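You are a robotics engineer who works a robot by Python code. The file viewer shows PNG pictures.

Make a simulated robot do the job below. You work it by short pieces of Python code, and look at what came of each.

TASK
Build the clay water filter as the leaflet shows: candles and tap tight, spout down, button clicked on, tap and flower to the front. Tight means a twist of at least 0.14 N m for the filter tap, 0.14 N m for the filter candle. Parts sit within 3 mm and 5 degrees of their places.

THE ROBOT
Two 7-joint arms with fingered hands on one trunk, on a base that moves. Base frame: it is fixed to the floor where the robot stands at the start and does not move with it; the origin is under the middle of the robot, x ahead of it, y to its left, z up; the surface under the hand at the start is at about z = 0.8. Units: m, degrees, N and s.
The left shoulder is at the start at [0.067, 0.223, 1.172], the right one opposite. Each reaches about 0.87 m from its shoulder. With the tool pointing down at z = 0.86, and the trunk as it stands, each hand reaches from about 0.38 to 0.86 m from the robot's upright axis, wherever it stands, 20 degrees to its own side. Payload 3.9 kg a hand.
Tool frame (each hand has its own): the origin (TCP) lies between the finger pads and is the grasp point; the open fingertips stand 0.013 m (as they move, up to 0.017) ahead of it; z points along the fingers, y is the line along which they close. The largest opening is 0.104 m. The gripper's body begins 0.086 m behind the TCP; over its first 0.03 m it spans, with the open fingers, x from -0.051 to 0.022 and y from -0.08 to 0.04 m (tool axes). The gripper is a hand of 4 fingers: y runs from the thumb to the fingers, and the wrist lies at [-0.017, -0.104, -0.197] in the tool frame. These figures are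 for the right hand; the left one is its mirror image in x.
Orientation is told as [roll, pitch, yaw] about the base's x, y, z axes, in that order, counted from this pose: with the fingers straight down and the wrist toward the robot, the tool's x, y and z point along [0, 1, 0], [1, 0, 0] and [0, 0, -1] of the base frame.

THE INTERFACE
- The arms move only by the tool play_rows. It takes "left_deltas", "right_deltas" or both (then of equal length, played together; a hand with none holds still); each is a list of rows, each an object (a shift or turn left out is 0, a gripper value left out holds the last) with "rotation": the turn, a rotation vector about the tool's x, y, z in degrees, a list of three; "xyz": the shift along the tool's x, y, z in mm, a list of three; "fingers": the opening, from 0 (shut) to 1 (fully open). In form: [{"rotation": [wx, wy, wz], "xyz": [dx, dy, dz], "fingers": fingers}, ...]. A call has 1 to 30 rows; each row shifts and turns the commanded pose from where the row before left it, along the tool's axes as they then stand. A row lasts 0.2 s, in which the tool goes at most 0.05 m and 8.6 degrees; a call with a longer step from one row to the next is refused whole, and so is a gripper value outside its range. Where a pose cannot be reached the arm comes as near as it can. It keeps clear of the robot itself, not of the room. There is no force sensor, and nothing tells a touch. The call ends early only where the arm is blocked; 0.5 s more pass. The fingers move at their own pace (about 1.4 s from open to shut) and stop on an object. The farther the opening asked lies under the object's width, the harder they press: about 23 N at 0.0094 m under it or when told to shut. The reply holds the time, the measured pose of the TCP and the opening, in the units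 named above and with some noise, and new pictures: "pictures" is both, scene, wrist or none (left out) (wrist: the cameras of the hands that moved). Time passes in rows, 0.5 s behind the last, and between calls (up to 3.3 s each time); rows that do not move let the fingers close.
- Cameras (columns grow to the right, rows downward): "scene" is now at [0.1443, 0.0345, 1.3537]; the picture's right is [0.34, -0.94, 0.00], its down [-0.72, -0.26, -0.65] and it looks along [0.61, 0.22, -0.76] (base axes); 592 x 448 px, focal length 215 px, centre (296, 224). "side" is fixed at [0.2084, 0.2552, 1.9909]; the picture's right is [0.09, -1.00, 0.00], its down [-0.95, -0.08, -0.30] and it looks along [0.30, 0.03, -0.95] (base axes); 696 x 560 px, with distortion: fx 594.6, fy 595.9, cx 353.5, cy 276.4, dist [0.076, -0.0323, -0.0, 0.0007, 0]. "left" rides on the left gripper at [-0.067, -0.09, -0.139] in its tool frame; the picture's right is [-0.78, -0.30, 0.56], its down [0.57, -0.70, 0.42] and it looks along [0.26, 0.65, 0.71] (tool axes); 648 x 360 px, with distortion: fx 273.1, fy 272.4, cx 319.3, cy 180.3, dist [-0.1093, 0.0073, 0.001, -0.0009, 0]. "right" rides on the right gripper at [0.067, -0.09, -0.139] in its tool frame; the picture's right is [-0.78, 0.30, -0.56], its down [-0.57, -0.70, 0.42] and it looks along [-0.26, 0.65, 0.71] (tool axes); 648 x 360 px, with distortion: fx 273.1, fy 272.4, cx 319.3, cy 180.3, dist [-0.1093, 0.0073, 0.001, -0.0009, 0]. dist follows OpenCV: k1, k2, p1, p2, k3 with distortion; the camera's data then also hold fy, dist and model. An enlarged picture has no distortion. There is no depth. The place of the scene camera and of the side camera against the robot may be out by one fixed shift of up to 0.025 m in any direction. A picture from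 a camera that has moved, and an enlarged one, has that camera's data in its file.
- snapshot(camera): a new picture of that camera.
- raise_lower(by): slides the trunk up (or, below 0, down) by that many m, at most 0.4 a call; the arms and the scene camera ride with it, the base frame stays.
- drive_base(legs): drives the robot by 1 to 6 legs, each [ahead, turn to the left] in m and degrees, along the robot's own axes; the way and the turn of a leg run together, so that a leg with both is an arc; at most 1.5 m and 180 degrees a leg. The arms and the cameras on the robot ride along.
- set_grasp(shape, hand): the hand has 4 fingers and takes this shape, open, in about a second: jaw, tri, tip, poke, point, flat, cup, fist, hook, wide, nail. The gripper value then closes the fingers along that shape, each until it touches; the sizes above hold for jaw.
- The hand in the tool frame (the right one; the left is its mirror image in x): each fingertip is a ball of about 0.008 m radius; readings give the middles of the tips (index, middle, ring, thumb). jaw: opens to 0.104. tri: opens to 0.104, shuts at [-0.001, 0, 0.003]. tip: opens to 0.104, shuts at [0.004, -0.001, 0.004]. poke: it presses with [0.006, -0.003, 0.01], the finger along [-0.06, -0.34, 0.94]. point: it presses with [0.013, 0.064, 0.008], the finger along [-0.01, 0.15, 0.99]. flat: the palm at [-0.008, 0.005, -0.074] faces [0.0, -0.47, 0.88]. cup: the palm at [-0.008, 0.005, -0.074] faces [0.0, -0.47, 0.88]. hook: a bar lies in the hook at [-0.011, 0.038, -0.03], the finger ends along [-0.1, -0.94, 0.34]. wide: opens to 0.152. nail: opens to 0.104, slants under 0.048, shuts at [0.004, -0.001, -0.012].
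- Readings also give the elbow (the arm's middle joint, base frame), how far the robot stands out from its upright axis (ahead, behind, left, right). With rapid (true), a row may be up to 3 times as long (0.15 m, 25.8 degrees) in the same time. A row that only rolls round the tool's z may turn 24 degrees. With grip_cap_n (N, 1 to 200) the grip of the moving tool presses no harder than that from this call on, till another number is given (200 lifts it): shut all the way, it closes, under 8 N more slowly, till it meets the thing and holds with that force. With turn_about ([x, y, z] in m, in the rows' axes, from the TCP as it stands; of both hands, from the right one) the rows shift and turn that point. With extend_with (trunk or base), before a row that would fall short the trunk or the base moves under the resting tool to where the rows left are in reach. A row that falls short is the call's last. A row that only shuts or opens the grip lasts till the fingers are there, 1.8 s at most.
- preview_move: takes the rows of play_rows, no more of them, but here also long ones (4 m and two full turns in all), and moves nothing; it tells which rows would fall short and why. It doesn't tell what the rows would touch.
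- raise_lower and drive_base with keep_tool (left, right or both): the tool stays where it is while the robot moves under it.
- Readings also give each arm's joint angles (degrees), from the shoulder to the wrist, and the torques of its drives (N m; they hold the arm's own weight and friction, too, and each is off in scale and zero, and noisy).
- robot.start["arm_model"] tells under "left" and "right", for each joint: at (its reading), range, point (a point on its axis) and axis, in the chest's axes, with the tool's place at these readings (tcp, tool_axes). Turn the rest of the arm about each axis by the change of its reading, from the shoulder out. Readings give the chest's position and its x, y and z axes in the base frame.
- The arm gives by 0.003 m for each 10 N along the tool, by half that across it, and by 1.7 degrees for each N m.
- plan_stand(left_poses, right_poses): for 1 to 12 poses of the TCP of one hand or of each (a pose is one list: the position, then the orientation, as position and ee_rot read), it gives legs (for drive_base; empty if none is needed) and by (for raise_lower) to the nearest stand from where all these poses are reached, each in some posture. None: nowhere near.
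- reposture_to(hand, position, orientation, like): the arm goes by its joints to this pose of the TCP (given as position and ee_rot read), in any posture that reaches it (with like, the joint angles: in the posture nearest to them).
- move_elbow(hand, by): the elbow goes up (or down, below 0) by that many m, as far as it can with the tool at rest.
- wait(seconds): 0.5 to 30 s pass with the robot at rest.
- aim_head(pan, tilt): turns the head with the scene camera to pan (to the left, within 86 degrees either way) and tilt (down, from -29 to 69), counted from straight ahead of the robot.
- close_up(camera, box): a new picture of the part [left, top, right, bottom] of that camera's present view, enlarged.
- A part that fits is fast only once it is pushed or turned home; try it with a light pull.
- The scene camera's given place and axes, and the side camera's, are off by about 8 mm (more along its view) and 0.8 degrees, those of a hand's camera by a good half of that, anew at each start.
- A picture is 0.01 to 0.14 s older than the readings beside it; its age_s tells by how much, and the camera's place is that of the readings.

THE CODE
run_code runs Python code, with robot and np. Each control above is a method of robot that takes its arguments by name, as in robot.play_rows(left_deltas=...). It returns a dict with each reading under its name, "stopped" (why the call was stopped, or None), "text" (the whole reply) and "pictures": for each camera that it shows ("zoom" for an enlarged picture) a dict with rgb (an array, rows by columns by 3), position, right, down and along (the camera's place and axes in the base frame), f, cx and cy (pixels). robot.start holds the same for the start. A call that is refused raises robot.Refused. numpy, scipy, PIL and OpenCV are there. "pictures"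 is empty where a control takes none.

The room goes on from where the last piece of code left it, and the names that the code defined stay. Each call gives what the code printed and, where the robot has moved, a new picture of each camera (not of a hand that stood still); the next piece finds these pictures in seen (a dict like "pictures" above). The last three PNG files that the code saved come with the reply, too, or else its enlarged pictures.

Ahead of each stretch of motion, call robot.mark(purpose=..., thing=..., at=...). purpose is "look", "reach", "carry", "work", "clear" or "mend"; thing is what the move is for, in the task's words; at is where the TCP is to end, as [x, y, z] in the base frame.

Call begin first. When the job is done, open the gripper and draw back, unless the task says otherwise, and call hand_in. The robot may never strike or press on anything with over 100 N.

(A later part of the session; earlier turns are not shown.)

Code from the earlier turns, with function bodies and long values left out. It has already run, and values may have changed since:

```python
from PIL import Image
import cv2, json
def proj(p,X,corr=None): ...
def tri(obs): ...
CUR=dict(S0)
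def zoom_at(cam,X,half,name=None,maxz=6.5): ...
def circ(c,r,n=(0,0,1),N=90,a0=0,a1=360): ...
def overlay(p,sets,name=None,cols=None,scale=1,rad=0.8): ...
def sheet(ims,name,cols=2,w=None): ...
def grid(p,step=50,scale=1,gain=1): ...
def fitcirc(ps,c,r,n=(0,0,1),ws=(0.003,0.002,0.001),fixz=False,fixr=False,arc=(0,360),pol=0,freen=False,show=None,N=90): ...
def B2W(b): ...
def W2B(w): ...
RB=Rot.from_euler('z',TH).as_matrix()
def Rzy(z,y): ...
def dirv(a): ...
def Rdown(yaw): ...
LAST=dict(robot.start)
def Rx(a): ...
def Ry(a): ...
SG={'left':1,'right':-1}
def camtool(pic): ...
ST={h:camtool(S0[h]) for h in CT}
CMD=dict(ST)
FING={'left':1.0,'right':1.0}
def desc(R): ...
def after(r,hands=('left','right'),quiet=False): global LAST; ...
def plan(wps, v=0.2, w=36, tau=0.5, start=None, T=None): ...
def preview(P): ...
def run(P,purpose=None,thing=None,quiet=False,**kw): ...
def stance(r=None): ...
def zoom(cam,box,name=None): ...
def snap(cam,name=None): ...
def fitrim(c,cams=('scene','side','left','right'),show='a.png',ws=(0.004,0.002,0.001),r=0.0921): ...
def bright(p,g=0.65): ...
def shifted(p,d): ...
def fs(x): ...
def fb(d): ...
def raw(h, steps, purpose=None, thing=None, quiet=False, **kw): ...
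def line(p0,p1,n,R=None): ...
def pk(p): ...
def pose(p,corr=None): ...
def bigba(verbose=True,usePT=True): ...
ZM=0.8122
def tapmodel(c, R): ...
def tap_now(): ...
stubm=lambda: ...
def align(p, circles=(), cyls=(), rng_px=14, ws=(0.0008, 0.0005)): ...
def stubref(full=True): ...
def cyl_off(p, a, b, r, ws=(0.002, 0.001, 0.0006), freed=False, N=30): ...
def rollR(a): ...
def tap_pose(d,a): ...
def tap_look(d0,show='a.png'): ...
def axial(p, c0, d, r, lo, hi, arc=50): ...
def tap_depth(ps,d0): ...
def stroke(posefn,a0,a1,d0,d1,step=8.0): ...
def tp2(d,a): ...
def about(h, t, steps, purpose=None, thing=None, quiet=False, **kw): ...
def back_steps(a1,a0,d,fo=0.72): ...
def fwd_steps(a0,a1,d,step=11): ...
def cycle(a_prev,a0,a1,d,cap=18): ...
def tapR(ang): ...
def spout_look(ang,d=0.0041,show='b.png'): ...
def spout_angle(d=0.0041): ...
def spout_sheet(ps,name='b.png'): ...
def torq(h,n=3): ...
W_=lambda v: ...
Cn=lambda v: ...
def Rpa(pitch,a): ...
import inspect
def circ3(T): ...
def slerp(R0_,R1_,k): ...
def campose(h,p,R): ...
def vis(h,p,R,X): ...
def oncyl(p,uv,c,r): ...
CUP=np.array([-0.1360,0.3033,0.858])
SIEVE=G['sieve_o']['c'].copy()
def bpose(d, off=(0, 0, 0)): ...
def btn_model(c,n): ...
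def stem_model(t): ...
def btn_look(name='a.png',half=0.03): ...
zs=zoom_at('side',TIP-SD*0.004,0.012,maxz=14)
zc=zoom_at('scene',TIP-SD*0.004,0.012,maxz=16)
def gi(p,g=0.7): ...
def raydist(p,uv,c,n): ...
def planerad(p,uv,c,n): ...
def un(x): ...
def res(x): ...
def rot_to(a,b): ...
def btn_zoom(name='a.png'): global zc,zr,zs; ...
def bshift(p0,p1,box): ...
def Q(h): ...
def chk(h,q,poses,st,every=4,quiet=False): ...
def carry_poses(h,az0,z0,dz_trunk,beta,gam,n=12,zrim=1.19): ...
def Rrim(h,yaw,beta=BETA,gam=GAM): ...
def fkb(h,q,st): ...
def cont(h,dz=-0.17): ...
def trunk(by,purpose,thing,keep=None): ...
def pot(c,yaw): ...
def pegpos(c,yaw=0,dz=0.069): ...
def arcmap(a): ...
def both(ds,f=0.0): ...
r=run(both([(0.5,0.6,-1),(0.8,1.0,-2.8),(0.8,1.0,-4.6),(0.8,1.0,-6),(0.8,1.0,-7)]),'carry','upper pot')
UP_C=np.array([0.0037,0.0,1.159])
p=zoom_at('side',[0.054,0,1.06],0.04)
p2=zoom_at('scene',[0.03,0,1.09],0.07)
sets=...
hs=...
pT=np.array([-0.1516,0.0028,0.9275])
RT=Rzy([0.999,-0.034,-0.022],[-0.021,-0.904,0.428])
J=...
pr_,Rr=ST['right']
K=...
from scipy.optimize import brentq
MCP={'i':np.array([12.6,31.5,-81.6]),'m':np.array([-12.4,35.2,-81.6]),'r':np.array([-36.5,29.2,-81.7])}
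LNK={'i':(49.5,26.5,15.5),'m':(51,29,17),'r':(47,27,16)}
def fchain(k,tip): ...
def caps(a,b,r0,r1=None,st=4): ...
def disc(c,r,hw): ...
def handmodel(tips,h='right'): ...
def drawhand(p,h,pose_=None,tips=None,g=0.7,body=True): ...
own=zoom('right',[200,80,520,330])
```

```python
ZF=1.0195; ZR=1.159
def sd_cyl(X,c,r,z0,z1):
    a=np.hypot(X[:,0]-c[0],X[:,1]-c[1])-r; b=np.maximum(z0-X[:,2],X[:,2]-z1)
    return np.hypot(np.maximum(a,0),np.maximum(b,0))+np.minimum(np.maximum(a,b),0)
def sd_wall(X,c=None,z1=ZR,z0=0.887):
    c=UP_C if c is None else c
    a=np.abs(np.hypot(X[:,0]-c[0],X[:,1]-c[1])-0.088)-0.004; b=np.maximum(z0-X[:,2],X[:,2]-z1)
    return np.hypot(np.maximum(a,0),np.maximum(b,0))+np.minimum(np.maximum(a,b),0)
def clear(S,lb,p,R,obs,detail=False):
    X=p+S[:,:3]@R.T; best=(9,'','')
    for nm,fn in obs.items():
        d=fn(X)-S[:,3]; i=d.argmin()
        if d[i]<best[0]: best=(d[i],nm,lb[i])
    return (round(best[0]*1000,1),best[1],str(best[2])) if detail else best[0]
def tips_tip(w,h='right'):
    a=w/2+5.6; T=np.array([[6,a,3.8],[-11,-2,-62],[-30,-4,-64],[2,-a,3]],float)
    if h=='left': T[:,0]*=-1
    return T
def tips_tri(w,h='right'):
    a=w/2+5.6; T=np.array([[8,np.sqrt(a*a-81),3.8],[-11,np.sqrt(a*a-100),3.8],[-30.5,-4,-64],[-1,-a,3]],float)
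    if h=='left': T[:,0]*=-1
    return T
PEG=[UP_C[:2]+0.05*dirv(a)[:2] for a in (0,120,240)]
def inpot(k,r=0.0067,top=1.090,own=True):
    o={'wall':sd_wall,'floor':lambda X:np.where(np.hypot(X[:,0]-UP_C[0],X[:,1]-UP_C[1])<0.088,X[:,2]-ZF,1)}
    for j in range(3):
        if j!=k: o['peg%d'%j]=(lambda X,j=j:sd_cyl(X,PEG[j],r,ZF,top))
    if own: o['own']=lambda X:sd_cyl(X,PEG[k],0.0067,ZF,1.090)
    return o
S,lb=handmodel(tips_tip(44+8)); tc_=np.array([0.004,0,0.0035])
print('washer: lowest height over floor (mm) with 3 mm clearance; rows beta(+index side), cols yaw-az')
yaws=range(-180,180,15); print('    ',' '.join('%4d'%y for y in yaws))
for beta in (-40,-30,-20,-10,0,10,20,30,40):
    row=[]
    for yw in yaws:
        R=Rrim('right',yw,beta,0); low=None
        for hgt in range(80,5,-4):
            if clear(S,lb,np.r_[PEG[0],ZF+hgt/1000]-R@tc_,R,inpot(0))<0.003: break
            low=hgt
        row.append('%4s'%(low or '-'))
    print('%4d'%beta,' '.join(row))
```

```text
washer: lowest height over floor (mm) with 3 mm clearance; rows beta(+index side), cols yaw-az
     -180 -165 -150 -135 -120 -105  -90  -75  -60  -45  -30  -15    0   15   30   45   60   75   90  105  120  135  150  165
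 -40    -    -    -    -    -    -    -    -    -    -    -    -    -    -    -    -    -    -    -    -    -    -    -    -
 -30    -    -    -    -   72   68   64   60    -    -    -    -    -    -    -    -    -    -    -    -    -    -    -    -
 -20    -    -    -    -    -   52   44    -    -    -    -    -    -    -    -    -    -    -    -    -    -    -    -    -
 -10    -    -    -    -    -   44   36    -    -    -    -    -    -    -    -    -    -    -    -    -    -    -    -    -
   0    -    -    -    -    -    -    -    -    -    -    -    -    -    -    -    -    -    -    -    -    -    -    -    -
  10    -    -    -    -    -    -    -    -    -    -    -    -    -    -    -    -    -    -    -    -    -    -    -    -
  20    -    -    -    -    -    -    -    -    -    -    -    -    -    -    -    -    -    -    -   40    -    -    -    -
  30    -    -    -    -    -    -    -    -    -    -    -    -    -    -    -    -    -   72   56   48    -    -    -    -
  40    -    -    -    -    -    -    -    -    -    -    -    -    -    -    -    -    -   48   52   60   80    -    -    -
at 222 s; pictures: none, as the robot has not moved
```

```python
def table(S,lb,tc_,obs,yaws,betas,hts,gam=0,cl=0.002):
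    print('    ',' '.join('%11d'%y for y in yaws))
    for beta in betas:
        row=[]
        for yw in yaws:
            R=Rrim('right',yw,beta,gam); low=None; why=''
            for hgt in hts:
                c=clear(S,lb,np.r_[PEG[0],ZF+hgt/1000]-R@tc_,R,obs,True)
                if c[0]<cl*1000: why=c[1][:2]+c[1][3:4]+':'+c[2]; break
                low=hgt
            row.append('%11s'%((str(low) if low else '-')+why[:8]))
        print('%4d'%beta,' '.join(row))
S,lb=handmodel(tips_tip(44+5))
table(S,lb,tc_,inpot(0),range(-130,-50,10),(-35,-30,-25,-20,-15,-10,-5,0),range(80,5,-3))
table(S,lb,tc_,inpot(0),range(60,140,10),(5,10,15,20,25,30,35,40,50),range(80,5,-3))
S,lb=handmodel(tips_tri(44+5)); print('tri')
table(S,lb,np.array([-0.001,0,0.0035]),inpot(0),range(-130,-50,10),(-15,-10,-5,0),range(80,5,-3))
```

```text
-130        -120        -110        -100         -90         -80         -70         -60
 -35   -wal:then  77wal:palm  77wal:wris  77wal:wris  74wal:wris  71wal:wris  68wal:wris   -wal:iPIP
 -30   -wal:then  68wal:wris  68wal:wris  68wal:wris  65wal:wris  59wal:wris  56wal:wris   -wal:iPIP
 -25   -wal:tMCP  62wal:wris  62wal:wris  59wal:wris  53wal:wris  47wal:wris   -wal:iPIP   -wal:iPIP
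 -20   -wal:tMCP   -wal:tMCP  53wal:wris  50wal:wris  44wal:wris  38wal:wris   -wal:iPIP   -wal:iPIP
 -15   -wal:tMCP   -wal:tMCP  47wal:wris  44wal:wris  35wal:wris  29wal:wris   -wal:iPIP   -wal:iPIP
 -10   -wal:tMCP   -wal:tMCP   -wal:tMCP  38wal:wris  32wal:wris   -wal:iPIP   -wal:iPIP   -wal:iPIP
  -5   -wal:tMCP   -wal:tMCP   -wal:tMCP  38wal:wris  32wal:wris   -wal:iPIP   -wal:iPIP   -wal:iPIP
   0   -wal:tMCP   -wal:tMCP   -wal:tMCP   -wal:tMCP   -wal:iPIP   -wal:iPIP   -wal:iPIP   -wal:iPIP
              60          70          80          90         100         110         120         130
   5     -wal:r1     -wal:r1     -wal:r1     -wal:r1     -wal:r1   -wal:rPIP   -wal:rDIP   -wal:tMCP
  10     -wal:r1     -wal:r1   -wal:rPIP   -wal:rPIP   -wal:rPIP   -wal:rDIP   -wal:tMCP   -wal:tMCP
  15   -wal:rPIP   -wal:rPIP   -wal:rPIP   -wal:rPIP   -wal:rPIP   -wal:rPIP   -wal:tMCP   -wal:tMCP
  20   -wal:rPIP   -wal:rPIP   -wal:rPIP   -wal:rPIP   41wal:cam  41wal:wris   -wal:tMCP   -wal:tMCP
  25   -wal:rPIP   -wal:rPIP   59wal:cam   56wal:cam  38wal:wris  41wal:wris   -wal:tMCP   -wal:tMCP
  30   -wal:iPIP   71wal:cam   65wal:cam   53wal:cam  41wal:wris  47wal:wris  59wal:then   -wal:tMCP
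  35   -wal:iPIP   77wal:cam   68wal:cam  41wal:wris  47wal:wris  53wal:wris  68wal:then   -wal:then
  40   80wal:cam  44wal:wris  47wal:wris  50wal:wris  56wal:wris  59wal:wris  74wal:then   -wal:then
  50  65wal:wris  65wal:wris  68wal:wris  71wal:wris  74wal:wris  74wal:wris   -wal:then   -wal:then
tri
            -130        -120        -110        -100         -90         -80         -70         -60
 -15   -wal:tMCP   -wal:tMCP  47wal:wris  41wal:wris  35wal:wris   -wal:iPIP   -wal:iPIP   -wal:iPIP
 -10   -wal:tMCP   -wal:tMCP   -wal:tMCP  38wal:wris   -wal:iPIP   -wal:iPIP   -wal:iPIP   -wal:iPIP
  -5   -wal:tMCP   -wal:tMCP   -wal:tMCP  50wal:then   -wal:iPIP   -wal:iPIP   -wal:iPIP   -wal:iPIP
   0   -wal:tMCP   -wal:tMCP   -wal:tMCP   -wal:tMCP   -wal:iPIP   -wal:iPIP   -wal:iPIP     -wal:i1
at 222 s; pictures: none, as the robot has not moved
```

```python
S,lb=handmodel(tips_tip(30+6)); print('sleeve')
table(S,lb,tc_,inpot(0,0.015,1.083),range(-130,-50,10),(-30,-20,-15,-10,0),range(130,50,-4))
table(S,lb,tc_,inpot(0,0.015,1.083),range(60,140,10),(15,20,25,30,35,40),range(130,50,-4))
def candobs(k):
    o={'wall':sd_wall}
    for j in range(3):
        o['body%d'%j]=(lambda X,j=j:sd_cyl(X,PEG[j],0.022,ZF,1.1135)+(0.003 if j==k else 0))
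        if j!=k: o['hex%d'%j]=(lambda X,j=j:sd_cyl(X,PEG[j],0.0145,ZF,1.1285))
    return o
yaws=range(15,346,15); print('candle: clearance mm closed on 25 mm');print('       ',' '.join('%4d'%y for y in yaws))
S,lb=handmodel(tips_tip(25))
for gam in (0,-7,7):
  for beta in (-20,-10,0,10,20,30,40):
    row=[]
    for yw in yaws:
        R=Rrim('right',yw,beta,gam); row.append('%4.0f'%(1000*clear(S,lb,np.r_[PEG[0],1.1235]-R@tc_,R,{'wall':sd_wall})))
    print('%3d %3d'%(gam,beta),' '.join(row))
```

```text
sleeve
            -130        -120        -110        -100         -90         -80         -70         -60
 -30  90wal:then  70wal:wris  70wal:wris  66wal:wris  66wal:wris  58wal:wris          54 110wal:iPIP
 -20  98wal:tMCP          54          54          54          54          54          54 130wal:iDIP
 -15  98wal:tMCP  62wal:then          54          54          54          54 110wal:iPIP   -wal:iDIP
 -10  98wal:tMCP  94wal:tMCP          54          54          54          54 110wal:iPIP   -wal:iDIP
   0  126wal:tIP 102wal:tMCP  98wal:tMCP  58wal:then          54 114wal:iPIP   118wal:i2   -wal:iDIP
              60          70          80          90         100         110         120         130
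  15 110wal:iPIP 102wal:rPIP 102wal:rPIP 102wal:rPIP 102wal:rPIP 102wal:rPIP  94wal:tMCP  98wal:tMCP
  20 106wal:iPIP  98wal:rPIP  98wal:rPIP  98wal:rPIP          54          54  62wal:then  98wal:tMCP
  25  94wal:rPIP  94wal:rPIP   62wal:cam          54          54          54          54  94wal:tMCP
  30   74wal:cam   70wal:cam   66wal:cam          54          54          54          54  90wal:tMCP
  35   78wal:cam   78wal:cam   66wal:cam          54          54          54  66wal:then  90wal:then
  40   82wal:cam          54          54          54  58wal:wris  58wal:wris  74wal:then  94wal:then
candle: clearance mm closed on 25 mm
          15   30   45   60   75   90  105  120  135  150  165  180  195  210  225  240  255  270  285  300  315  330  345
  0 -20  -11  -11  -10  -10   -8   -7   -5   -8  -11  -10   -8   -6   -3    1    7   12   18   16    8    1   -2   -7   -8
  0 -10  -10   -9   -7   -6   -5   -5   -8  -11   -6   -4   -5   -4   -2    1    5   10   15   11    4   -2   -5   -7   -9
  0   0   -9   -8   -4   -4   -4   -4   -4   -4   -0   -2   -3   -3   -2   -1    3    7   11    6   -1   -4   -8   -8  -10
  0  10   -9   -7   -3    2    2    2    4    4    4    0   -2   -4   -4   -3   -1    3    6    1   -5   -7   -9  -11  -11
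  0  20  -10   -6   -1    5    9   10   11   10    6    1   -3   -5   -6   -6   -5   -2    1   -4   -8  -11  -11  -11  -11
  0  30  -11   -5    0    8   16   17   17   12    6    1   -4   -7   -9  -10   -9   -7   -5   -8  -11  -11  -11  -11  -11
  0  40  -11   -5    1   10   17   21   17   14    5   -3   -6  -10  -11  -13  -13  -12  -10  -12  -11  -11  -10  -11  -11
 -7 -20  -12  -11   -9   -8   -7   -5   -5   -8  -12  -12  -12  -10   -8   -5    0    6   12   19   12    7    2   -1   -4
 -7 -10   -7   -9   -8   -7   -5   -6   -8   -9   -7   -9  -10  -10   -8   -5   -1    4    9   15    8    3   -0   -2   -5
 -7   0   -4   -2   -2   -2   -2   -2   -2   -2   -4   -7   -9   -9   -8   -6   -2    2    5    9    3   -1   -2   -5   -6
 -7  10   -4   -1    2    4    4    4    5    3   -2   -5   -8   -9   -9   -8   -5   -2    1    3   -2   -5   -5   -7   -7
 -7  20   -6   -1    4   10   11   12   11    6    0   -5   -8  -10  -11  -10   -8   -6   -3   -2   -5   -8   -9  -10   -9
 -7  30   -6   -1    6   12   18   19   14    7    0   -5  -10  -11  -12  -13  -11  -10   -8   -7  -10  -11  -11  -11  -11
 -7  40   -7   -1    7   13   17   20   16    8   -1   -8  -10  -12  -12  -12  -12  -13  -12  -11  -11  -11  -11  -11  -11
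  7 -20  -11  -12  -12  -12  -10   -8   -5   -9  -11   -8   -4   -1    3    7   11   15   20   12    3   -4   -7  -12  -11
  7 -10  -11  -11   -9   -7   -5   -5   -8  -11   -5    0   -0    1    3    6    9   12   17    8   -0   -4   -9  -11  -11
  7   0  -11  -12   -7   -6   -6   -6   -6   -5    0    2    2    2    2    4    6    9   12    3   -4   -7  -11  -11  -11
  7  10  -11  -11   -5   -2   -0   -0    1    2    7    4    3    1    1    2    4    6    7   -1   -5  -10  -11  -11  -11
  7  20  -11  -10   -5    1    6    7    8   11    9    6    3    0   -1   -1   -0    1    2   -5   -9  -11  -11  -10  -11
  7  30  -11  -10   -4    3   12   14   17   15   11    7    2   -2   -4   -5   -5   -5   -5  -10  -12  -10  -10  -11  -11
  7  40  -11  -10   -3    5   14   22   19   15   12    3   -2   -5   -8  -10  -11  -10  -11  -11  -11  -11  -11  -11  -11
at 222 s; pictures: none, as the robot has not moved
```

```python
WASH=[np.array([-0.1756,-0.1892,0.8236]),np.array([-0.1758,-0.2642,0.8236]),np.array([-0.1761,-0.3392,0.8236])]
SLV=[np.array([-0.0354,-0.1332,0.8721]),np.array([-0.1251,-0.3946,0.8721]),np.array([-0.0961,0.5088,0.8721])]
CAN=[np.array([-0.112,-0.1644,0.918]),np.array([-0.112,-0.2395,0.918]),np.array([-0.1117,-0.3149,0.918])]
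def sd_box(X,lo,hi):
    q=np.maximum(np.array(lo)-X,X-np.array(hi)); return np.linalg.norm(np.maximum(q,0),axis=1)+np.minimum(q.max(1),0)
def cylf(c,r,z0,z1): return lambda X:sd_cyl(X,c,r,z0,z1)
OB={'wall':sd_wall,'mat':lambda X:sd_box(X,(-0.2145,-0.7,0.5),(0.335,0.63,ZM)),'stand':cylf(UP_C,0.09,ZM,0.89),'plate':lambda X:sd_box(X,(-0.18,-0.1,ZM),(0.1,0.1,0.830)),
    'tap':lambda X:sd_box(X,(-0.156,-0.013,0.897),(-0.08,0.015,0.94)),'shelf':lambda X:sd_box(X,(0.128,-0.7,0.5),(0.335,0.63,0.95)),'hishelf':lambda X:sd_box(X,(0.125,-0.7,1.525),(0.335,0.63,1.7)),
    'leaf':lambda X:np.maximum(np.maximum(-((X[:,0]-0.14)*0.864-(X[:,2]-0.947)*0.503),X[:,2]-1.205),np.abs(X[:,1]-0.16)-0.21),'lwall':lambda X:0.633-X[:,1],'rwall':lambda X:X[:,1]+0.65,
    'lid':cylf((0.0217,-0.4494),0.093,ZM,0.835),'knob':cylf((0.0217,-0.4494),0.016,ZM,0.864),'tray':cylf((-0.1184,-0.5156),0.036,ZM,0.828),'grid':cylf((-0.1409,0.4263),0.032,ZM,0.825),'cup':cylf(CUP,0.028,ZM,0.858),'sieve':cylf(SIEVE,0.091,ZM,0.8285)}
for j in range(3):
    OB['w%d'%j]=cylf(WASH[j],0.022,ZM,0.8251); OB['s%d'%j]=cylf(SLV[j],0.015,ZM,0.8721); OB['c%d'%j]=cylf(CAN[j],0.022,ZM,0.903); OB['h%d'%j]=cylf(CAN[j],0.0145,ZM,0.918)
def without(*k): return {n:f_ for n,f_ in OB.items() if n not in k}
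S,lb=handmodel(tips_tip(44+16)); yaws=range(-60,170,15); print('      ',' '.join('%6d'%y for y in yaws))
for j in range(3):
    for beta in (28,-18):
        row=[]
        for yw in yaws:
            R=Rrim('right',yw,beta,0); c=min(clear(S,lb,WASH[j]+[0,0,dz]-R@tc_,R,without('w%d'%j,'mat'),True) for dz in (0,0.02,0.05)); row.append('%4.0f%2s'%(c[0],c[1][:2]))
        print(j,'%4d'%beta,' '.join(row),'mat',clear(S,lb,WASH[j]-R@tc_,R,{'m':lambda X:X[:,2]-ZM},True))
```

```text
-60    -45    -30    -15      0     15     30     45     60     75     90    105    120    135    150    165
0   28  -12c0  -17c0  -19c0  -15c0  -15c0   -9c0   -2c0    8c0   14c0   11w1    9w1   10w1   13w1   12c1    4c1  -20h2 mat (np.float64(2.9), 'm', 'itip')
0  -18   12c1    3c1    1c1    2c1   -3c1  -13c1  -21c1  -16c1  -16h1  -18c0  -27c0  -26h0  -20h0  -13h0  -16c0  -19c0 mat (np.float64(3.1), 'm', 'ttip')
1   28  -12c1  -17c1  -19c1  -15c1  -15c1   -8c1   -2c1    8c1    6w0    2w0    6w0   10w2   13w2   13c2    5c2   -4c2 mat (np.float64(2.9), 'm', 'itip')
1  -18   12c2    4c2    2c2    3c2   -2c2  -13c2  -21c2  -16c2  -15h2  -18c1  -27c1  -26h1  -20h1  -13h1  -16c1  -19c1 mat (np.float64(3.1), 'm', 'ttip')
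2   28  -12c2  -17c2  -19c2  -14c2  -14c2   -8c2   -1c2    9c2    6w1    2w1    6w1   11w1   16s1    9s1    3s1   -2s1 mat (np.float64(2.9), 'm', 'itip')
2  -18    8s1    4s1    2s1   10s1   -0c2   -9c2  -11c2   -8c2  -14c2  -18c2  -26c2  -25h2  -20h2  -13h2  -16c2  -19c2 mat (np.float64(3.1), 'm', 'ttip')
at 222 s; pictures: none, as the robot has not moved
```

```python
W=[{h:(CMD[h][0]+[0,0,0.0015],CMD[h][1],0.0) for h in CMD}]
P0={h:[(CMD[h][0]+[0,0,0.001],CMD[h][1],f_) for f_ in (0.0,0.15,0.28)] for h in ('left','right')}
sv=dict(FING); FING['left']=FING['right']=0.28
PA=plan({'left':[(CMD['left'][0]+[0,0,0.04],None,0.35),(CMD['left'][0]+[-0.03,0.0,0.07],Rrim('left',-50,22,6),0.45)],
         'right':[(CMD['right'][0]+[0,0,0.04],None,0.35),(CMD['right'][0]+[-0.02,-0.04,0.07],Rrim('right',135,22,6),0.45)]},v=[0.08,0.12],w=40,tau=0.4,start={h:(P0[h][-1][0],P0[h][-1][1]) for h in P0}); FING.update(sv)
r=run({h:P0[h]+PA[h] for h in P0},'clear','upper pot')
robot.mark(purpose='reach',thing='washer',at=[float(x) for x in B2W(WASH[0])])
for h in ('left','right'):
    r=robot.set_grasp(shape='tip',hand=h); FING[h]=1.0
after(r)
for h in ('left','right'): print(np.round(np.array(r[h+'_fingertips'])*1000,1).tolist())
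f=fitrim(UP_C,show=None)
p=zoom_at('side',[0.004,0,1.09],0.06); PG=[]
for q in pegpos(UP_C):
    g=fitcirc([p],q,0.0046,ws=(0.0015,0.0008),fixz=True,fixr=True); PG.append(g['c']); print(g['c'],g['med'])
sheet([overlay(p,[np.vstack([circ(q,0.0046,N=16) for q in PG])]),drawhand(zoom_at('scene',ST['left'][0]+ST['left'][1]@[0,0,-0.05],0.09),'left'),drawhand(zoom_at('scene',ST['right'][0]+ST['right'][1]@[0,0,-0.05],0.09),'right'),drawhand(zoom_at('left',ST['right'][0]+ST['right'][1]@[0,0,-0.05],0.08),'right')],'a.png')
```

```text
Traceback (most recent call last):
  File "code126", line 6, in <module>
    r=run({h:P0[h]+PA[h] for h in P0},'clear','upper pot')
  File "code23", line 68, in run
    if purpose: robot.mark(purpose=purpose,thing=thing,at=[float(x) for x in B2W(next(iter(P.values()))[-1][0])])
                                                                             ~~~^^^^^^^^^^^^^^^^^^^^^^^^^^^^^^^
  File "code15", line 35, in B2W
    def B2W(b): return np.asarray(b,float)@RB.T+OB
                       ~~~~~~~~~~~~~~~~~~~~~~~~^~~
TypeError: unsupported operand type(s) for +: 'float' and 'dict'
at 222 s; pictures: none, as the robot has not moved
```

```python
OBST=OB
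def without(*k): return {n:f_ for n,f_ in OBST.items() if n not in k}
OB=np.zeros(3); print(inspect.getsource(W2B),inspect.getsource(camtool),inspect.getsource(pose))
o1=(camtool(CUR['left'])[0]-ST['left'][0])@RB.T; o2=(camtool(CUR['right'])[0]-ST['right'][0])@RB.T; print(o1.round(6),o2.round(6))
OB=o1.round(5); print(stance(), camtool(CUR['left'])[0]-ST['left'][0])
import types,dis
used=set()
def walk(co):
    for i in dis.get_instructions(co):
        if i.opname=='LOAD_GLOBAL': used.add(i.argval)
    for k in co.co_consts:
        if isinstance(k,types.CodeType): walk(k)
for k,v in list(globals().items()):
    if isinstance(v,types.FunctionType) and v.__code__.co_filename.startswith('code') and int(v.__code__.co_filename[4:])<83: walk(v.__code__)
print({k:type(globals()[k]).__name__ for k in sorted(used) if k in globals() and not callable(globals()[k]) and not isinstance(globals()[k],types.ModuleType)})
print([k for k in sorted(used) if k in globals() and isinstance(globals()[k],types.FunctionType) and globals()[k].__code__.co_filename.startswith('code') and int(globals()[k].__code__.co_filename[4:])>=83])
```

```text
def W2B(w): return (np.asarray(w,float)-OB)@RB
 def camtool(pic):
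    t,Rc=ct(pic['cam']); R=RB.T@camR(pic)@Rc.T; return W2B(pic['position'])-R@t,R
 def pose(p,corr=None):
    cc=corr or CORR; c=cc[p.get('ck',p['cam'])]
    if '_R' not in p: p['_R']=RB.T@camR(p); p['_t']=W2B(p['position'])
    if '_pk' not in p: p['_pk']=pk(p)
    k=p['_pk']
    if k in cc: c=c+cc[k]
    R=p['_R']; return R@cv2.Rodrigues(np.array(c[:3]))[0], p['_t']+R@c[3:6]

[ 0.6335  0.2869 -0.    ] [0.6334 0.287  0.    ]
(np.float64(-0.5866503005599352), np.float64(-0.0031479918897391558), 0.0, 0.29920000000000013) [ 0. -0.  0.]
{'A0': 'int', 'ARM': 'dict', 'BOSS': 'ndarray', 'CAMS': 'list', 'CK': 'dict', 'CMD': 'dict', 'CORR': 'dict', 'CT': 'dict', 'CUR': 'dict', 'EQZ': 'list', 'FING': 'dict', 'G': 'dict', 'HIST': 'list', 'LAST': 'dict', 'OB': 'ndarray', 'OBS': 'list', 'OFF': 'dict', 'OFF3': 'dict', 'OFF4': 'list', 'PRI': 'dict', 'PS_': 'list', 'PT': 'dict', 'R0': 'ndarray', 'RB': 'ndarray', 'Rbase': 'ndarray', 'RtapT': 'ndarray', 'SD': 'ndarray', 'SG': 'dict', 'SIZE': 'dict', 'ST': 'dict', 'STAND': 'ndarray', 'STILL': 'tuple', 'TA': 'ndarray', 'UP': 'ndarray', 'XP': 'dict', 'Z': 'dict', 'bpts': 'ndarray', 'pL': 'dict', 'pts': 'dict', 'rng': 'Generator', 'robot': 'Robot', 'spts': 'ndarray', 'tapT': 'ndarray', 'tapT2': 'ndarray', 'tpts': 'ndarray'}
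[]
at 222 s; pictures: none, as the robot has not moved
```

```python
OB=np.array([0.63345,0.28695,0.0]); OB_SAFE=OB.copy()
r=run({h:P0[h]+PA[h] for h in P0},'clear','upper pot')
robot.mark(purpose='reach',thing='washer',at=[float(x) for x in B2W(WASH[0])])
for h in ('left','right'):
    r=robot.set_grasp(shape='tip',hand=h); FING[h]=1.0
after(r)
for h in ('left','right'): print(np.round(np.array(r[h+'_fingertips'])*1000,1).tolist())
f=fitrim(UP_C,show=None)
p=zoom_at('side',[0.004,0,1.09],0.06); PG=[]
for q in pegpos(UP_C):
    g=fitcirc([p],q,0.0046,ws=(0.0015,0.0008),fixz=True,fixr=True); PG.append(g['c']); print(g['c'],g['med'])
sheet([overlay(p,[np.vstack([circ(q,0.0046,N=16) for q in PG])]),drawhand(zoom_at('scene',ST['left'][0]+ST['left'][1]@[0,0,-0.05],0.09),'left'),drawhand(zoom_at('scene',ST['right'][0]+ST['right'][1]@[0,0,-0.05],0.09),'right'),drawhand(zoom_at('left',ST['right'][0]+ST['right'][1]@[0,0,-0.05],0.08),'right')],'a.png')
```

```text
t 226.6 stopped None chest z 1.4648
   left joints allow a turn about the tool's z of [220.0, -80.0]
   right joints allow a turn about the tool's z of [60.0, -100.0]
  left [-0.0957  0.0567  1.2001] z [ 0.216  0.319 -0.923] y [ 0.668 -0.737 -0.099] open 0.0460 | err mm [-0.2 -0.5  0.6] deg [-0.01  0.16 -0.04]
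     q [16.6, 16.1, -38.3, 126.6, 5.4, -94.9, -6.6] elbow [-0.407  0.283  1.199] tau [10.03, -1.22, 2.82, 6.77, -0.65, 0.55, 0.13]
  right [ 0.0496 -0.0991  1.2011] z [ 0.339  0.185 -0.922] y [-0.67   0.736 -0.099] open 0.0458 | err mm [ 0.3 -3.1  1.6] deg [-0.1  -0.04 -0.43]
     q [65.5, 46.5, -56.7, 77.5, 110.9, -76.1, -103.6] elbow [-0.249 -0.364  1.42 ] tau [20.9, 5.2, 8.38, 2.22, -0.22, 0.09, 0.04]
t 228.7 stopped None chest z 1.4648
  left [-0.0958  0.0566  1.2004] z [ 0.216  0.319 -0.923] y [ 0.668 -0.737 -0.098] open 0.0961 | err mm [-0.3 -0.6  0.9] deg [-0.02  0.13 -0.05]
     q [16.6, 16.1, -38.3, 126.6, 5.4, -94.9, -6.6] elbow [-0.407  0.283  1.199] tau [9.8, -0.82, 2.6, 6.73, -0.69, 0.53, 0.13]
  right [ 0.0494 -0.0991  1.2011] z [ 0.339  0.186 -0.922] y [-0.67   0.736 -0.099] open 0.0958 | err mm [ 0.1 -3.1  1.6] deg [-0.09 -0.04 -0.43]
     q [65.5, 46.5, -56.7, 77.5, 110.9, -76.1, -103.6] elbow [-0.249 -0.364  1.42 ] tau [20.92, 5.33, 8.87, 3.12, -0.21, 0.0, 0.06]
[[-11.8, 57.7, 3.6], [10.8, -2.9, -46.0], [30.7, -7.1, -53.9], [-0.4, -60.1, 1.1]]
[[11.6, 56.9, 2.9], [-10.9, -3.4, -41.2], [-29.5, -6.5, -51.0], [-1.0, -58.5, 1.7]]
rim c [ 0.0039 -0.0001  1.1587] r 0.0921 med 0.14 [101, 128, 106, 81] [0.002  0.0007 1.    ]
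[ 0.0544 -0.0009  1.09  ] 0.14587138835003635
[-0.0212  0.0436  1.09  ] 0.3433127660309697
[-0.0211 -0.043   1.09  ] 0.10191180986281317
at 236 s; pictures: scene, right, left, side, a.png
```

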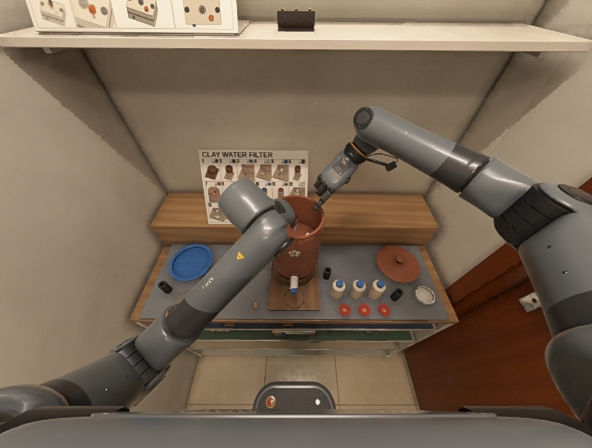

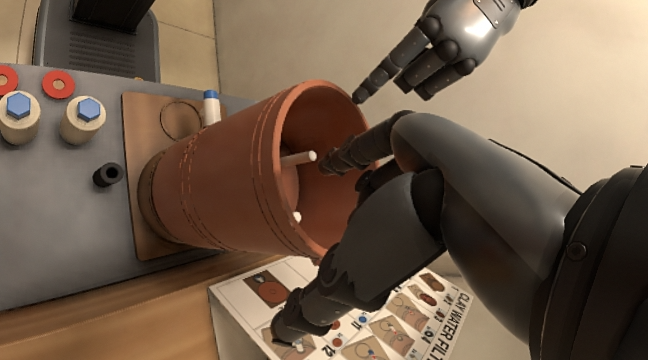

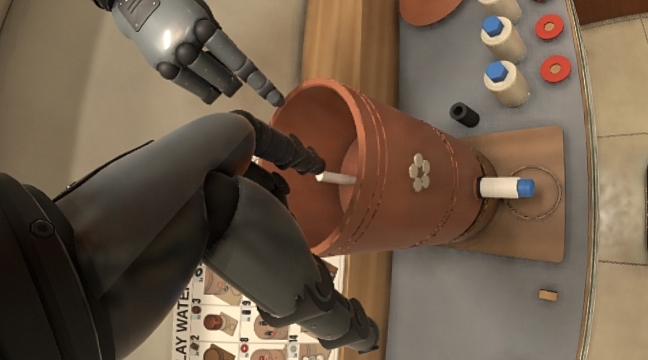

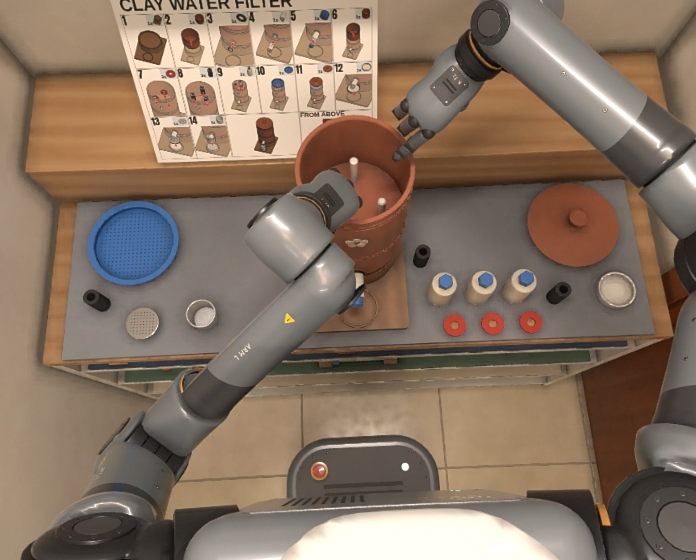

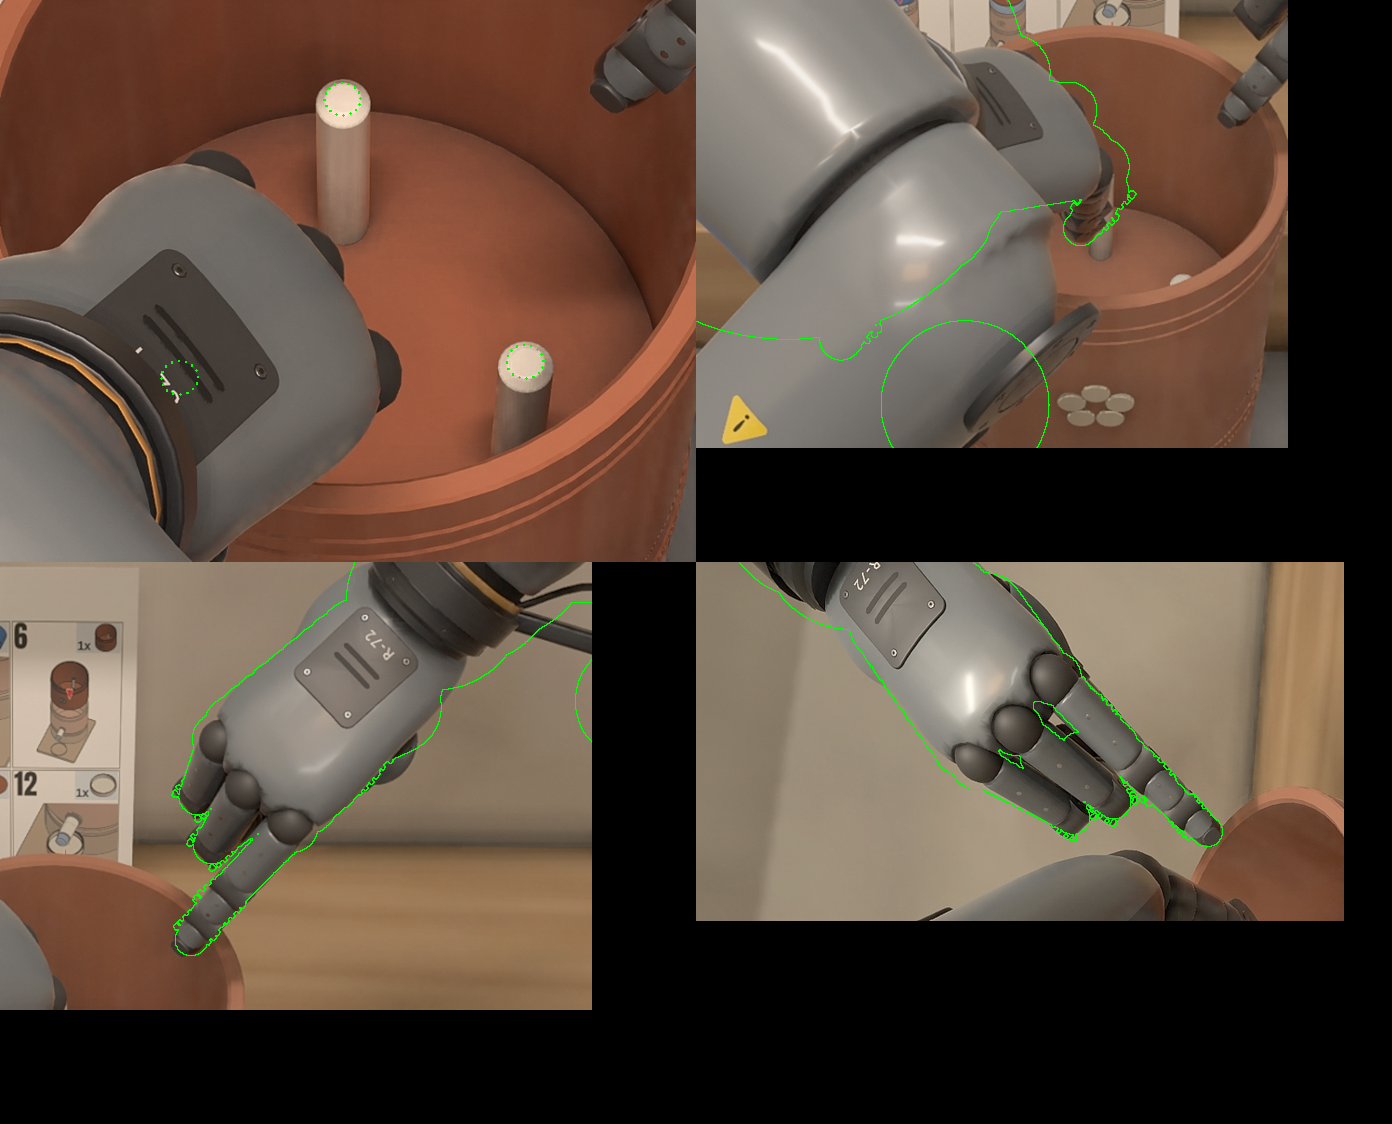

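```python
PEG=[np.array([0.0542,-0.0007]),np.array([-0.0206,0.0435]),np.array([-0.0212,-0.0431])]; UP_C=np.array([0.0040,-0.0001,1.159])
def tips_tip(w,h='right'):
    a=w/2+5.6; k=(a-8)/50; T=np.array([[7+4.7*k,a,3.9-0.5*k*k],[-11,-3,-50],[-30,-6,-58],[0.3-1.0*k,-a,2.8-1.4*k*k]],float)
    if h=='left': T[:,0]*=-1
    return T
def pinch(h,c,yaw,beta,gam=0,w=44,T=None):
    # TCP pose that puts the middle of the two tips at c, their line level (gam lowers the index) and heading yaw
    T=tips_tip(w,h) if T is None else np.array(T,float); y=T[0]-T[3]; y/=np.linalg.norm(y); F=Rzy(np.array([0,0,1.])-y*y[2],y)
    R=Rdown(yaw)@Rx(gam)@Ry(SG[h]*beta)@F.T
    return np.array(c)-R@((T[0]+T[3])/2000),R
def pathclear(h,poses,obs,w=None,tips=None,sub=2):
    best=(999,); prev=CMD[h]
    for i,q in enumerate(poses):
        ww=w if w is not None else max(0,(q[2]*0.104*1000+5)); S_,lb_=handmodel(tips_tip(ww,h) if tips is None else tips,h)
        for k in np.linspace(0,1,sub+1)[1:]:
            c=clear(S_,lb_,prev[0]+(q[0]-prev[0])*k,slerp(prev[1],q[1],k),obs,True)
            if c[0]<best[0]: best=(*c,i)
        prev=q
    return best
def handgap(P):
    best=(999,)
    for i,(a,b) in enumerate(zip(P['left'],P['right'])):
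        Sa,la=handmodel(tips_tip(a[2]*104+5,'left'),'left'); Sb,lb_=handmodel(tips_tip(b[2]*104+5),'right')
        Xa=a[0]+Sa[::3,:3]@a[1].T; Xb=b[0]+Sb[::3,:3]@b[1].T; D=np.linalg.norm(Xa[:,None]-Xb[None],axis=2)-Sa[::3,3][:,None]-Sb[::3,3][None]
        if D.min()*1000<best[0]: best=(round(D.min()*1000),i)
    return best
p_,R_=pinch('right',[0,0,0],90,28,7,25); print(((tips_tip(25)/1000)@R_.T+p_).round(4),desc(R_))
FO=0.52
for h,j,yaws in (('left',0,range(-140,-60,10)),('right',2,range(80,140,10))):
    S,lb=handmodel(tips_tip(60,h),h)
    print(h,[(y,min(clear(S,lb,*pinch(h,WASH[j]+[0,0,dz],y,28),without('w%d'%j,'mat'),True) for dz in (0,0.02,0.05,0.1))) for y in yaws])
S,lb=handmodel(tips_tip(44+5))
for beta in (25,28,32,36):
    row=[]
    for yw in range(75,125,5):
        low='-'
        for hgt in range(80,5,-2):
            c=clear(S,lb,*pinch('right',np.r_[PEG[0],ZF+hgt/1000],yw,beta),inpot(0),True)
            if c[0]<2: break
            low=hgt
        row.append('%d:%s%s'%(yw,low,c[1][:2]+c[2]))
    print(beta,row)
```

```text
[[ 0.      0.0184 -0.0023]
 [-0.0125 -0.0012  0.054 ]
 [-0.0003 -0.0065  0.0701]
 [-0.     -0.0184  0.0023]] z [ 0.469 -0.077 -0.88 ] y [0.173 0.985 0.006]
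left [(-140, (np.float64(6.1), 'wall', 'wrist')), (-130, (np.float64(9.5), 'tap', 'wrist')), (-120, (np.float64(16.8), 'c0', 'ttip')), (-110, (np.float64(12.6), 'w1', 'itip')), (-100, (np.float64(8.5), 'w1', 'itip')), (-90, (np.float64(5.4), 'w1', 'iDIP')), (-80, (np.float64(3.8), 'w1', 'iDIP')), (-70, (np.float64(5.5), 'w1', 'iDIP'))]
right [(80, (np.float64(3.8), 'w1', 'iDIP')), (90, (np.float64(5.6), 'w1', 'iDIP')), (100, (np.float64(8.6), 'w1', 'itip')), (110, (np.float64(12.8), 'w1', 'itip')), (120, (np.float64(16.1), 's1', 'tIP')), (130, (np.float64(11.7), 's1', 'tIP'))]
25 ['75:-warPIP', '80:-warPIP', '85:-warPIP', '90:-warPIP', '95:52wacam', '100:46wawrist', '105:48wawrist', '110:48wawrist', '115:48wawrist', '120:-watMCP']
28 ['75:-warPIP', '80:70wacam', '85:66wacam', '90:58wacam', '95:46wawrist', '100:48wawrist', '105:50wawrist', '110:52wawrist', '115:52wawrist', '120:-watMCP']
32 ['75:76wacam', '80:72wacam', '85:46wawrist', '90:48wawrist', '95:52wawrist', '100:54wawrist', '105:54wawrist', '110:56wawrist', '115:56wawrist', '120:-watMCP']
36 ['75:48wawrist', '80:50wawrist', '85:52wawrist', '90:56wawrist', '95:58wawrist', '100:58wawrist', '105:60wawrist', '110:60wawrist', '115:70wathenar', '120:-wathenar']
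at 236 s; pictures: none, as the robot has not moved
```

```python
BW=27
def pz(h,c,yaw,beta=BW,gam=0,w=44,f=None): return (*pinch(h,c,yaw,beta,gam,w),f)
Wl=[pz('left',(-0.19,0.0,1.16),-70,f=0.7),pz('left',(-0.205,-0.15,1.0),-108,f=FO),pz('left',WASH[0]+[-0.004,0,0.08],-115,f=FO),pz('left',WASH[0]+[0,0,0.025],-115,f=FO),pz('left',WASH[0]+[0,0,0.001],-115,f=FO)]
Wr=[pz('right',(-0.0,-0.2,1.17),128,f=0.7),pz('right',(-0.15,-0.33,1.0),117,f=FO),pz('right',WASH[2]+[-0.004,0,0.09],115,f=FO),pz('right',WASH[2]+[0,0,0.025],115,f=FO),pz('right',WASH[2]+[0,0,0.001],115,f=FO)]
P=plan({'left':Wl,'right':Wr},v=[0.2,0.22,0.2,0.12,0.04],w=40,tau=0.5); print(len(P['left']),preview(P),handgap(P))
for h,j in (('left',0),('right',2)):
    print(pathclear(h,P[h],without('w%d'%j,'mat'))); chk(h,Q(h),P[h],stance(),every=6)
```

```text
20 every row is in reach (58, 19)
(np.float64(14.5), 'wall', 'itip', 1)
   l 0 [ 15.  17. -39. 128.   5. -93.  -7.] e 0.0000 elbow [-0.41  0.28  1.2 ]
   l 6 [  4.  25. -60. 125.   2. -57. -18.] e 0.0000 elbow [-0.48  0.32  1.19]
   l 12 [ 27.  12. -77.  78.  36. -25. -44.] e 0.0000 elbow [-0.37  0.24  1.21]
   l 18 [ 36.   1. -90.  53.  61.  -8. -58.] e 0.0000 elbow [-0.35  0.18  1.23]
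   l 19 [ 36.   1. -91.  53.  63.  -8. -58.] e 0.0000 elbow [-0.35  0.18  1.23]
left worst err 0.0000 margin 7.58
(np.float64(15.6), 'w1', 'itip', 19)
   r 0 [  64.   47.  -56.   78.  111.  -76. -104.] e 0.0000 elbow [-0.25 -0.37  1.42]
   r 6 [  29.   73.  -43.   97.  124.  -60. -115.] e 0.0000 elbow [-0.4  -0.49  1.39]
   r 12 [   6.   64.  -38.   84.  123.  -53. -138.] e 0.0000 elbow [-0.47 -0.48  1.33]
   r 18 [  10.   45.  -34.   58.  115.  -60. -149.] e 0.0000 elbow [-0.44 -0.42  1.26]
   r 19 [  10.   45.  -33.   58.  114.  -61. -149.] e 0.0000 elbow [-0.44 -0.42  1.26]
right worst err 0.0000 margin 22.80
at 238 s; pictures: scene, side
```

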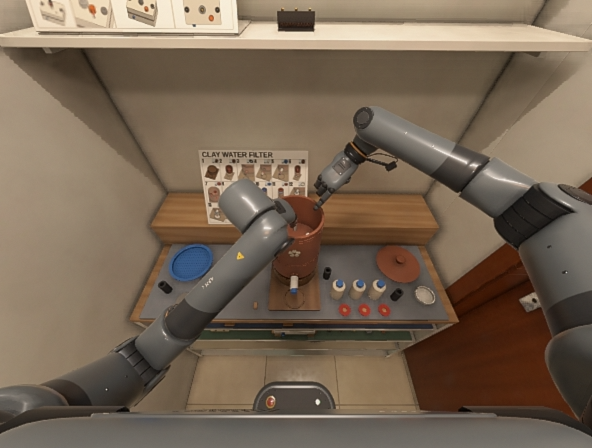

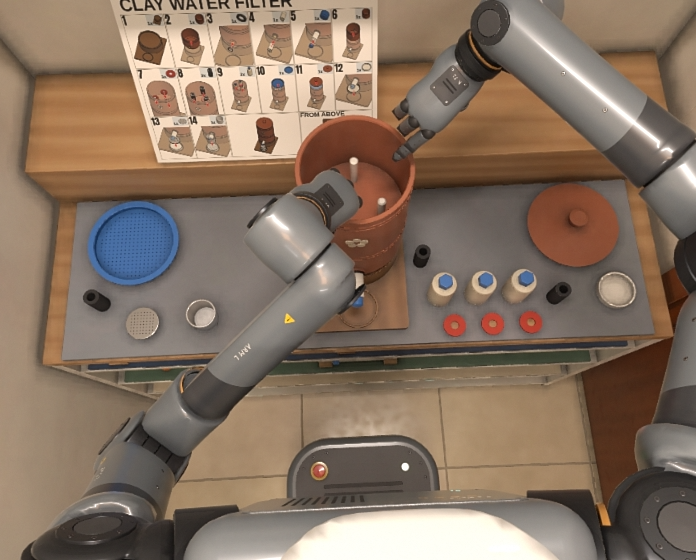

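```python
Wl[-1]=pz('left',WASH[0]+[0,0,0.003],-113,f=FO); Wr[-1]=pz('right',WASH[2]+[0,0,0.003],115,f=FO); Wl[-2]=pz('left',WASH[0]+[0,0,0.025],-113,f=FO); Wl[-3]=pz('left',WASH[0]+[-0.004,0,0.08],-113,f=FO)
P=plan({'left':Wl,'right':Wr},v=[0.2,0.22,0.2,0.12,0.04],w=40,tau=0.5)
r=run(P,'reach','washer')
def TIPS(h): return np.array(LAST[h+'_fingertips'])*1000
for h in ('left','right'): print(TIPS(h).round(1).tolist(), (ST[h][0]+TIPS(h)[[0,3]]@ST[h][1].T/1000).round(4).tolist())
CUR['side']=snap('side')
ims=[]
for h,j in (('left',0),('right',2)):
    top=WASH[j]+[0,0,0.0015]
    for cam in (h,'right' if h=='left' else 'left','side'):
        z=zoom_at(cam,top,0.04); S_=[circ(top,0.022,N=60),circ(top,0.0076,N=24)]
        im=drawhand(z,h,body=False); ims.append(overlay({**z,'rgb':np.array(im)},S_,cols=['cyan','cyan']))
sheet(ims,'a.png',cols=3)
```

```text
t 244.1 stopped None chest z 1.4664
   left joints allow a turn about the tool's z of [10.0, -10.0]
   right joints allow a turn about the tool's z of [360.0, -310.0]
  left [-0.1711 -0.189   0.8327] z [ 0.412 -0.195 -0.89 ] y [-0.262 -0.961  0.089] open 0.0539 | err mm [2.  0.4 1.3] deg [ 0.12 -0.16  0.14]
     q [33.4, 0.3, -88.8, 51.7, 50.4, -7.3, -48.5] elbow [-0.351  0.18   1.224] tau [9.78, -4.01, 3.27, 4.99, -0.4, 0.74, 0.18]
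  right [-0.1742 -0.339   0.8322] z [ 0.401  0.213 -0.891] y [-0.296  0.951  0.095] open 0.0552 | err mm [-0.6 -0.1  0.8] deg [ 0.12  0.1  -0.06]
     q [15.2, 49.9, -47.2, 56.4, 128.5, -56.5, -153.8] elbow [-0.422 -0.423  1.28 ] tau [11.62, 9.94, 4.33, 2.3, 0.07, -0.6, 0.02]
[[-9.6, 33.9, 5.0], [10.8, -2.9, -46.0], [30.7, -7.1, -53.9], [0.5, -36.5, 3.1]] [[-0.1863, -0.2207, 0.827], [-0.1598, -0.1547, 0.8269]]
[[9.9, 34.2, 3.6], [-11.6, -3.1, -45.6], [-30.1, -6.8, -52.4], [0.4, -36.3, 2.9]] [[-0.1914, -0.3079, 0.8279], [-0.1626, -0.3729, 0.826]]
at 244 s; pictures: scene, right, left, side
```

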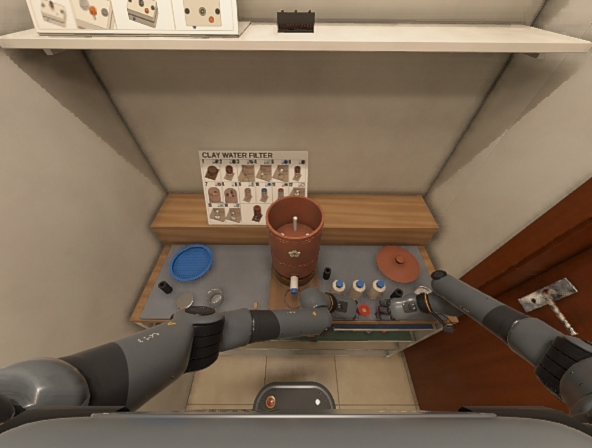

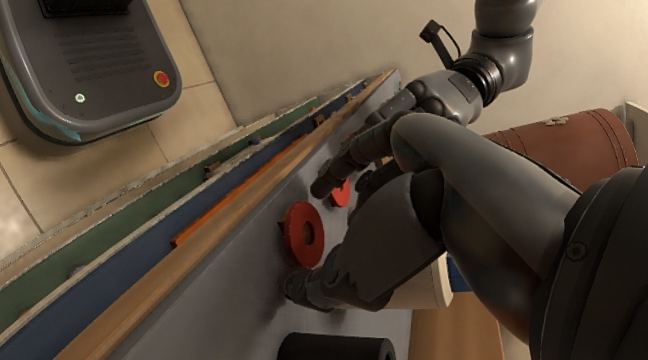

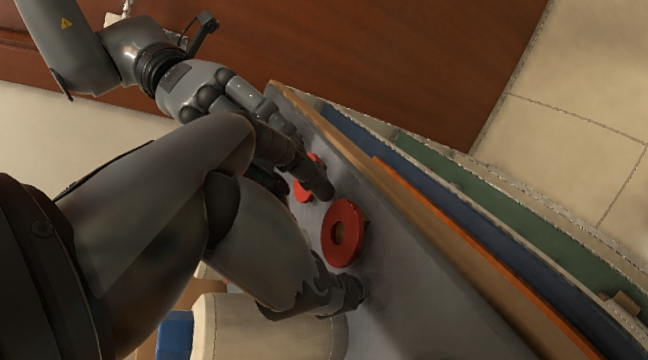

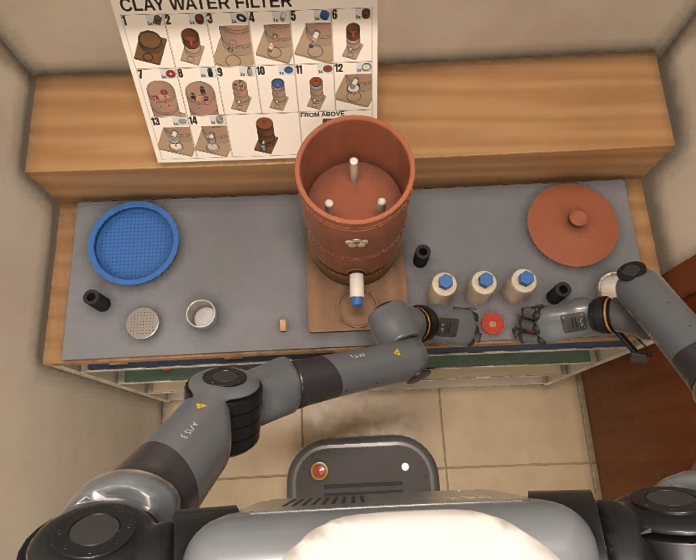

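```python
ims=[]; WF={}
for h,j in (('left',0),('right',2)):
    top=WASH[j]+[0,0,0.0015]; z=zoom_at(h,top,0.035)
    g=fitcirc([z],top,0.0076,ws=(0.002,0.001,0.0006),fixz=True,fixr=True); print(h,'hole at z fixed',g['c'],g['med'])
    c_=g['c']
    im=drawhand(z,h,body=False); ims.append(overlay({**z,'rgb':np.array(im)},[circ(c_,0.022,N=60),circ(c_,0.0076,N=24),circ(c_-[0,0,0.003],0.022,N=60)],cols=['cyan','cyan','yellow'],scale=1.1)); WF[h]=z
p=zoom_at('side',[0.004,0,1.09],0.06); PG=[]
for q in PEG:
    g=fitcirc([p],np.r_[q,1.09],0.0046,ws=(0.0015,0.0008),fixz=True,fixr=True); PG.append(g['c']); print(g['c'],g['med'])
ims.append(overlay(p,[np.vstack([circ(q,0.0046,N=16) for q in PG])]))
ims.append(drawhand(zoom_at('side',WASH[2],0.05),'right'))
sheet(ims,'w.png')
f=fitrim(UP_C,cams=('scene','side'),show=None)
```

```text
left hole at z fixed [-0.1742 -0.1894  0.8251] 0.08293982282895648
right hole at z fixed [-0.1748 -0.3397  0.8251] 0.06076072974573893
[ 0.0544 -0.0009  1.09  ] 0.15538621619566406
[-0.0197  0.0435  1.09  ] 0.09110156089042364
[-0.0211 -0.043   1.09  ] 0.12036404063842315
rim c [ 0.0039 -0.0001  1.1586] r 0.0921 med 0.07 [142, 145] [0.0028 0.0007 1.    ]
at 244 s; pictures: w.png
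```

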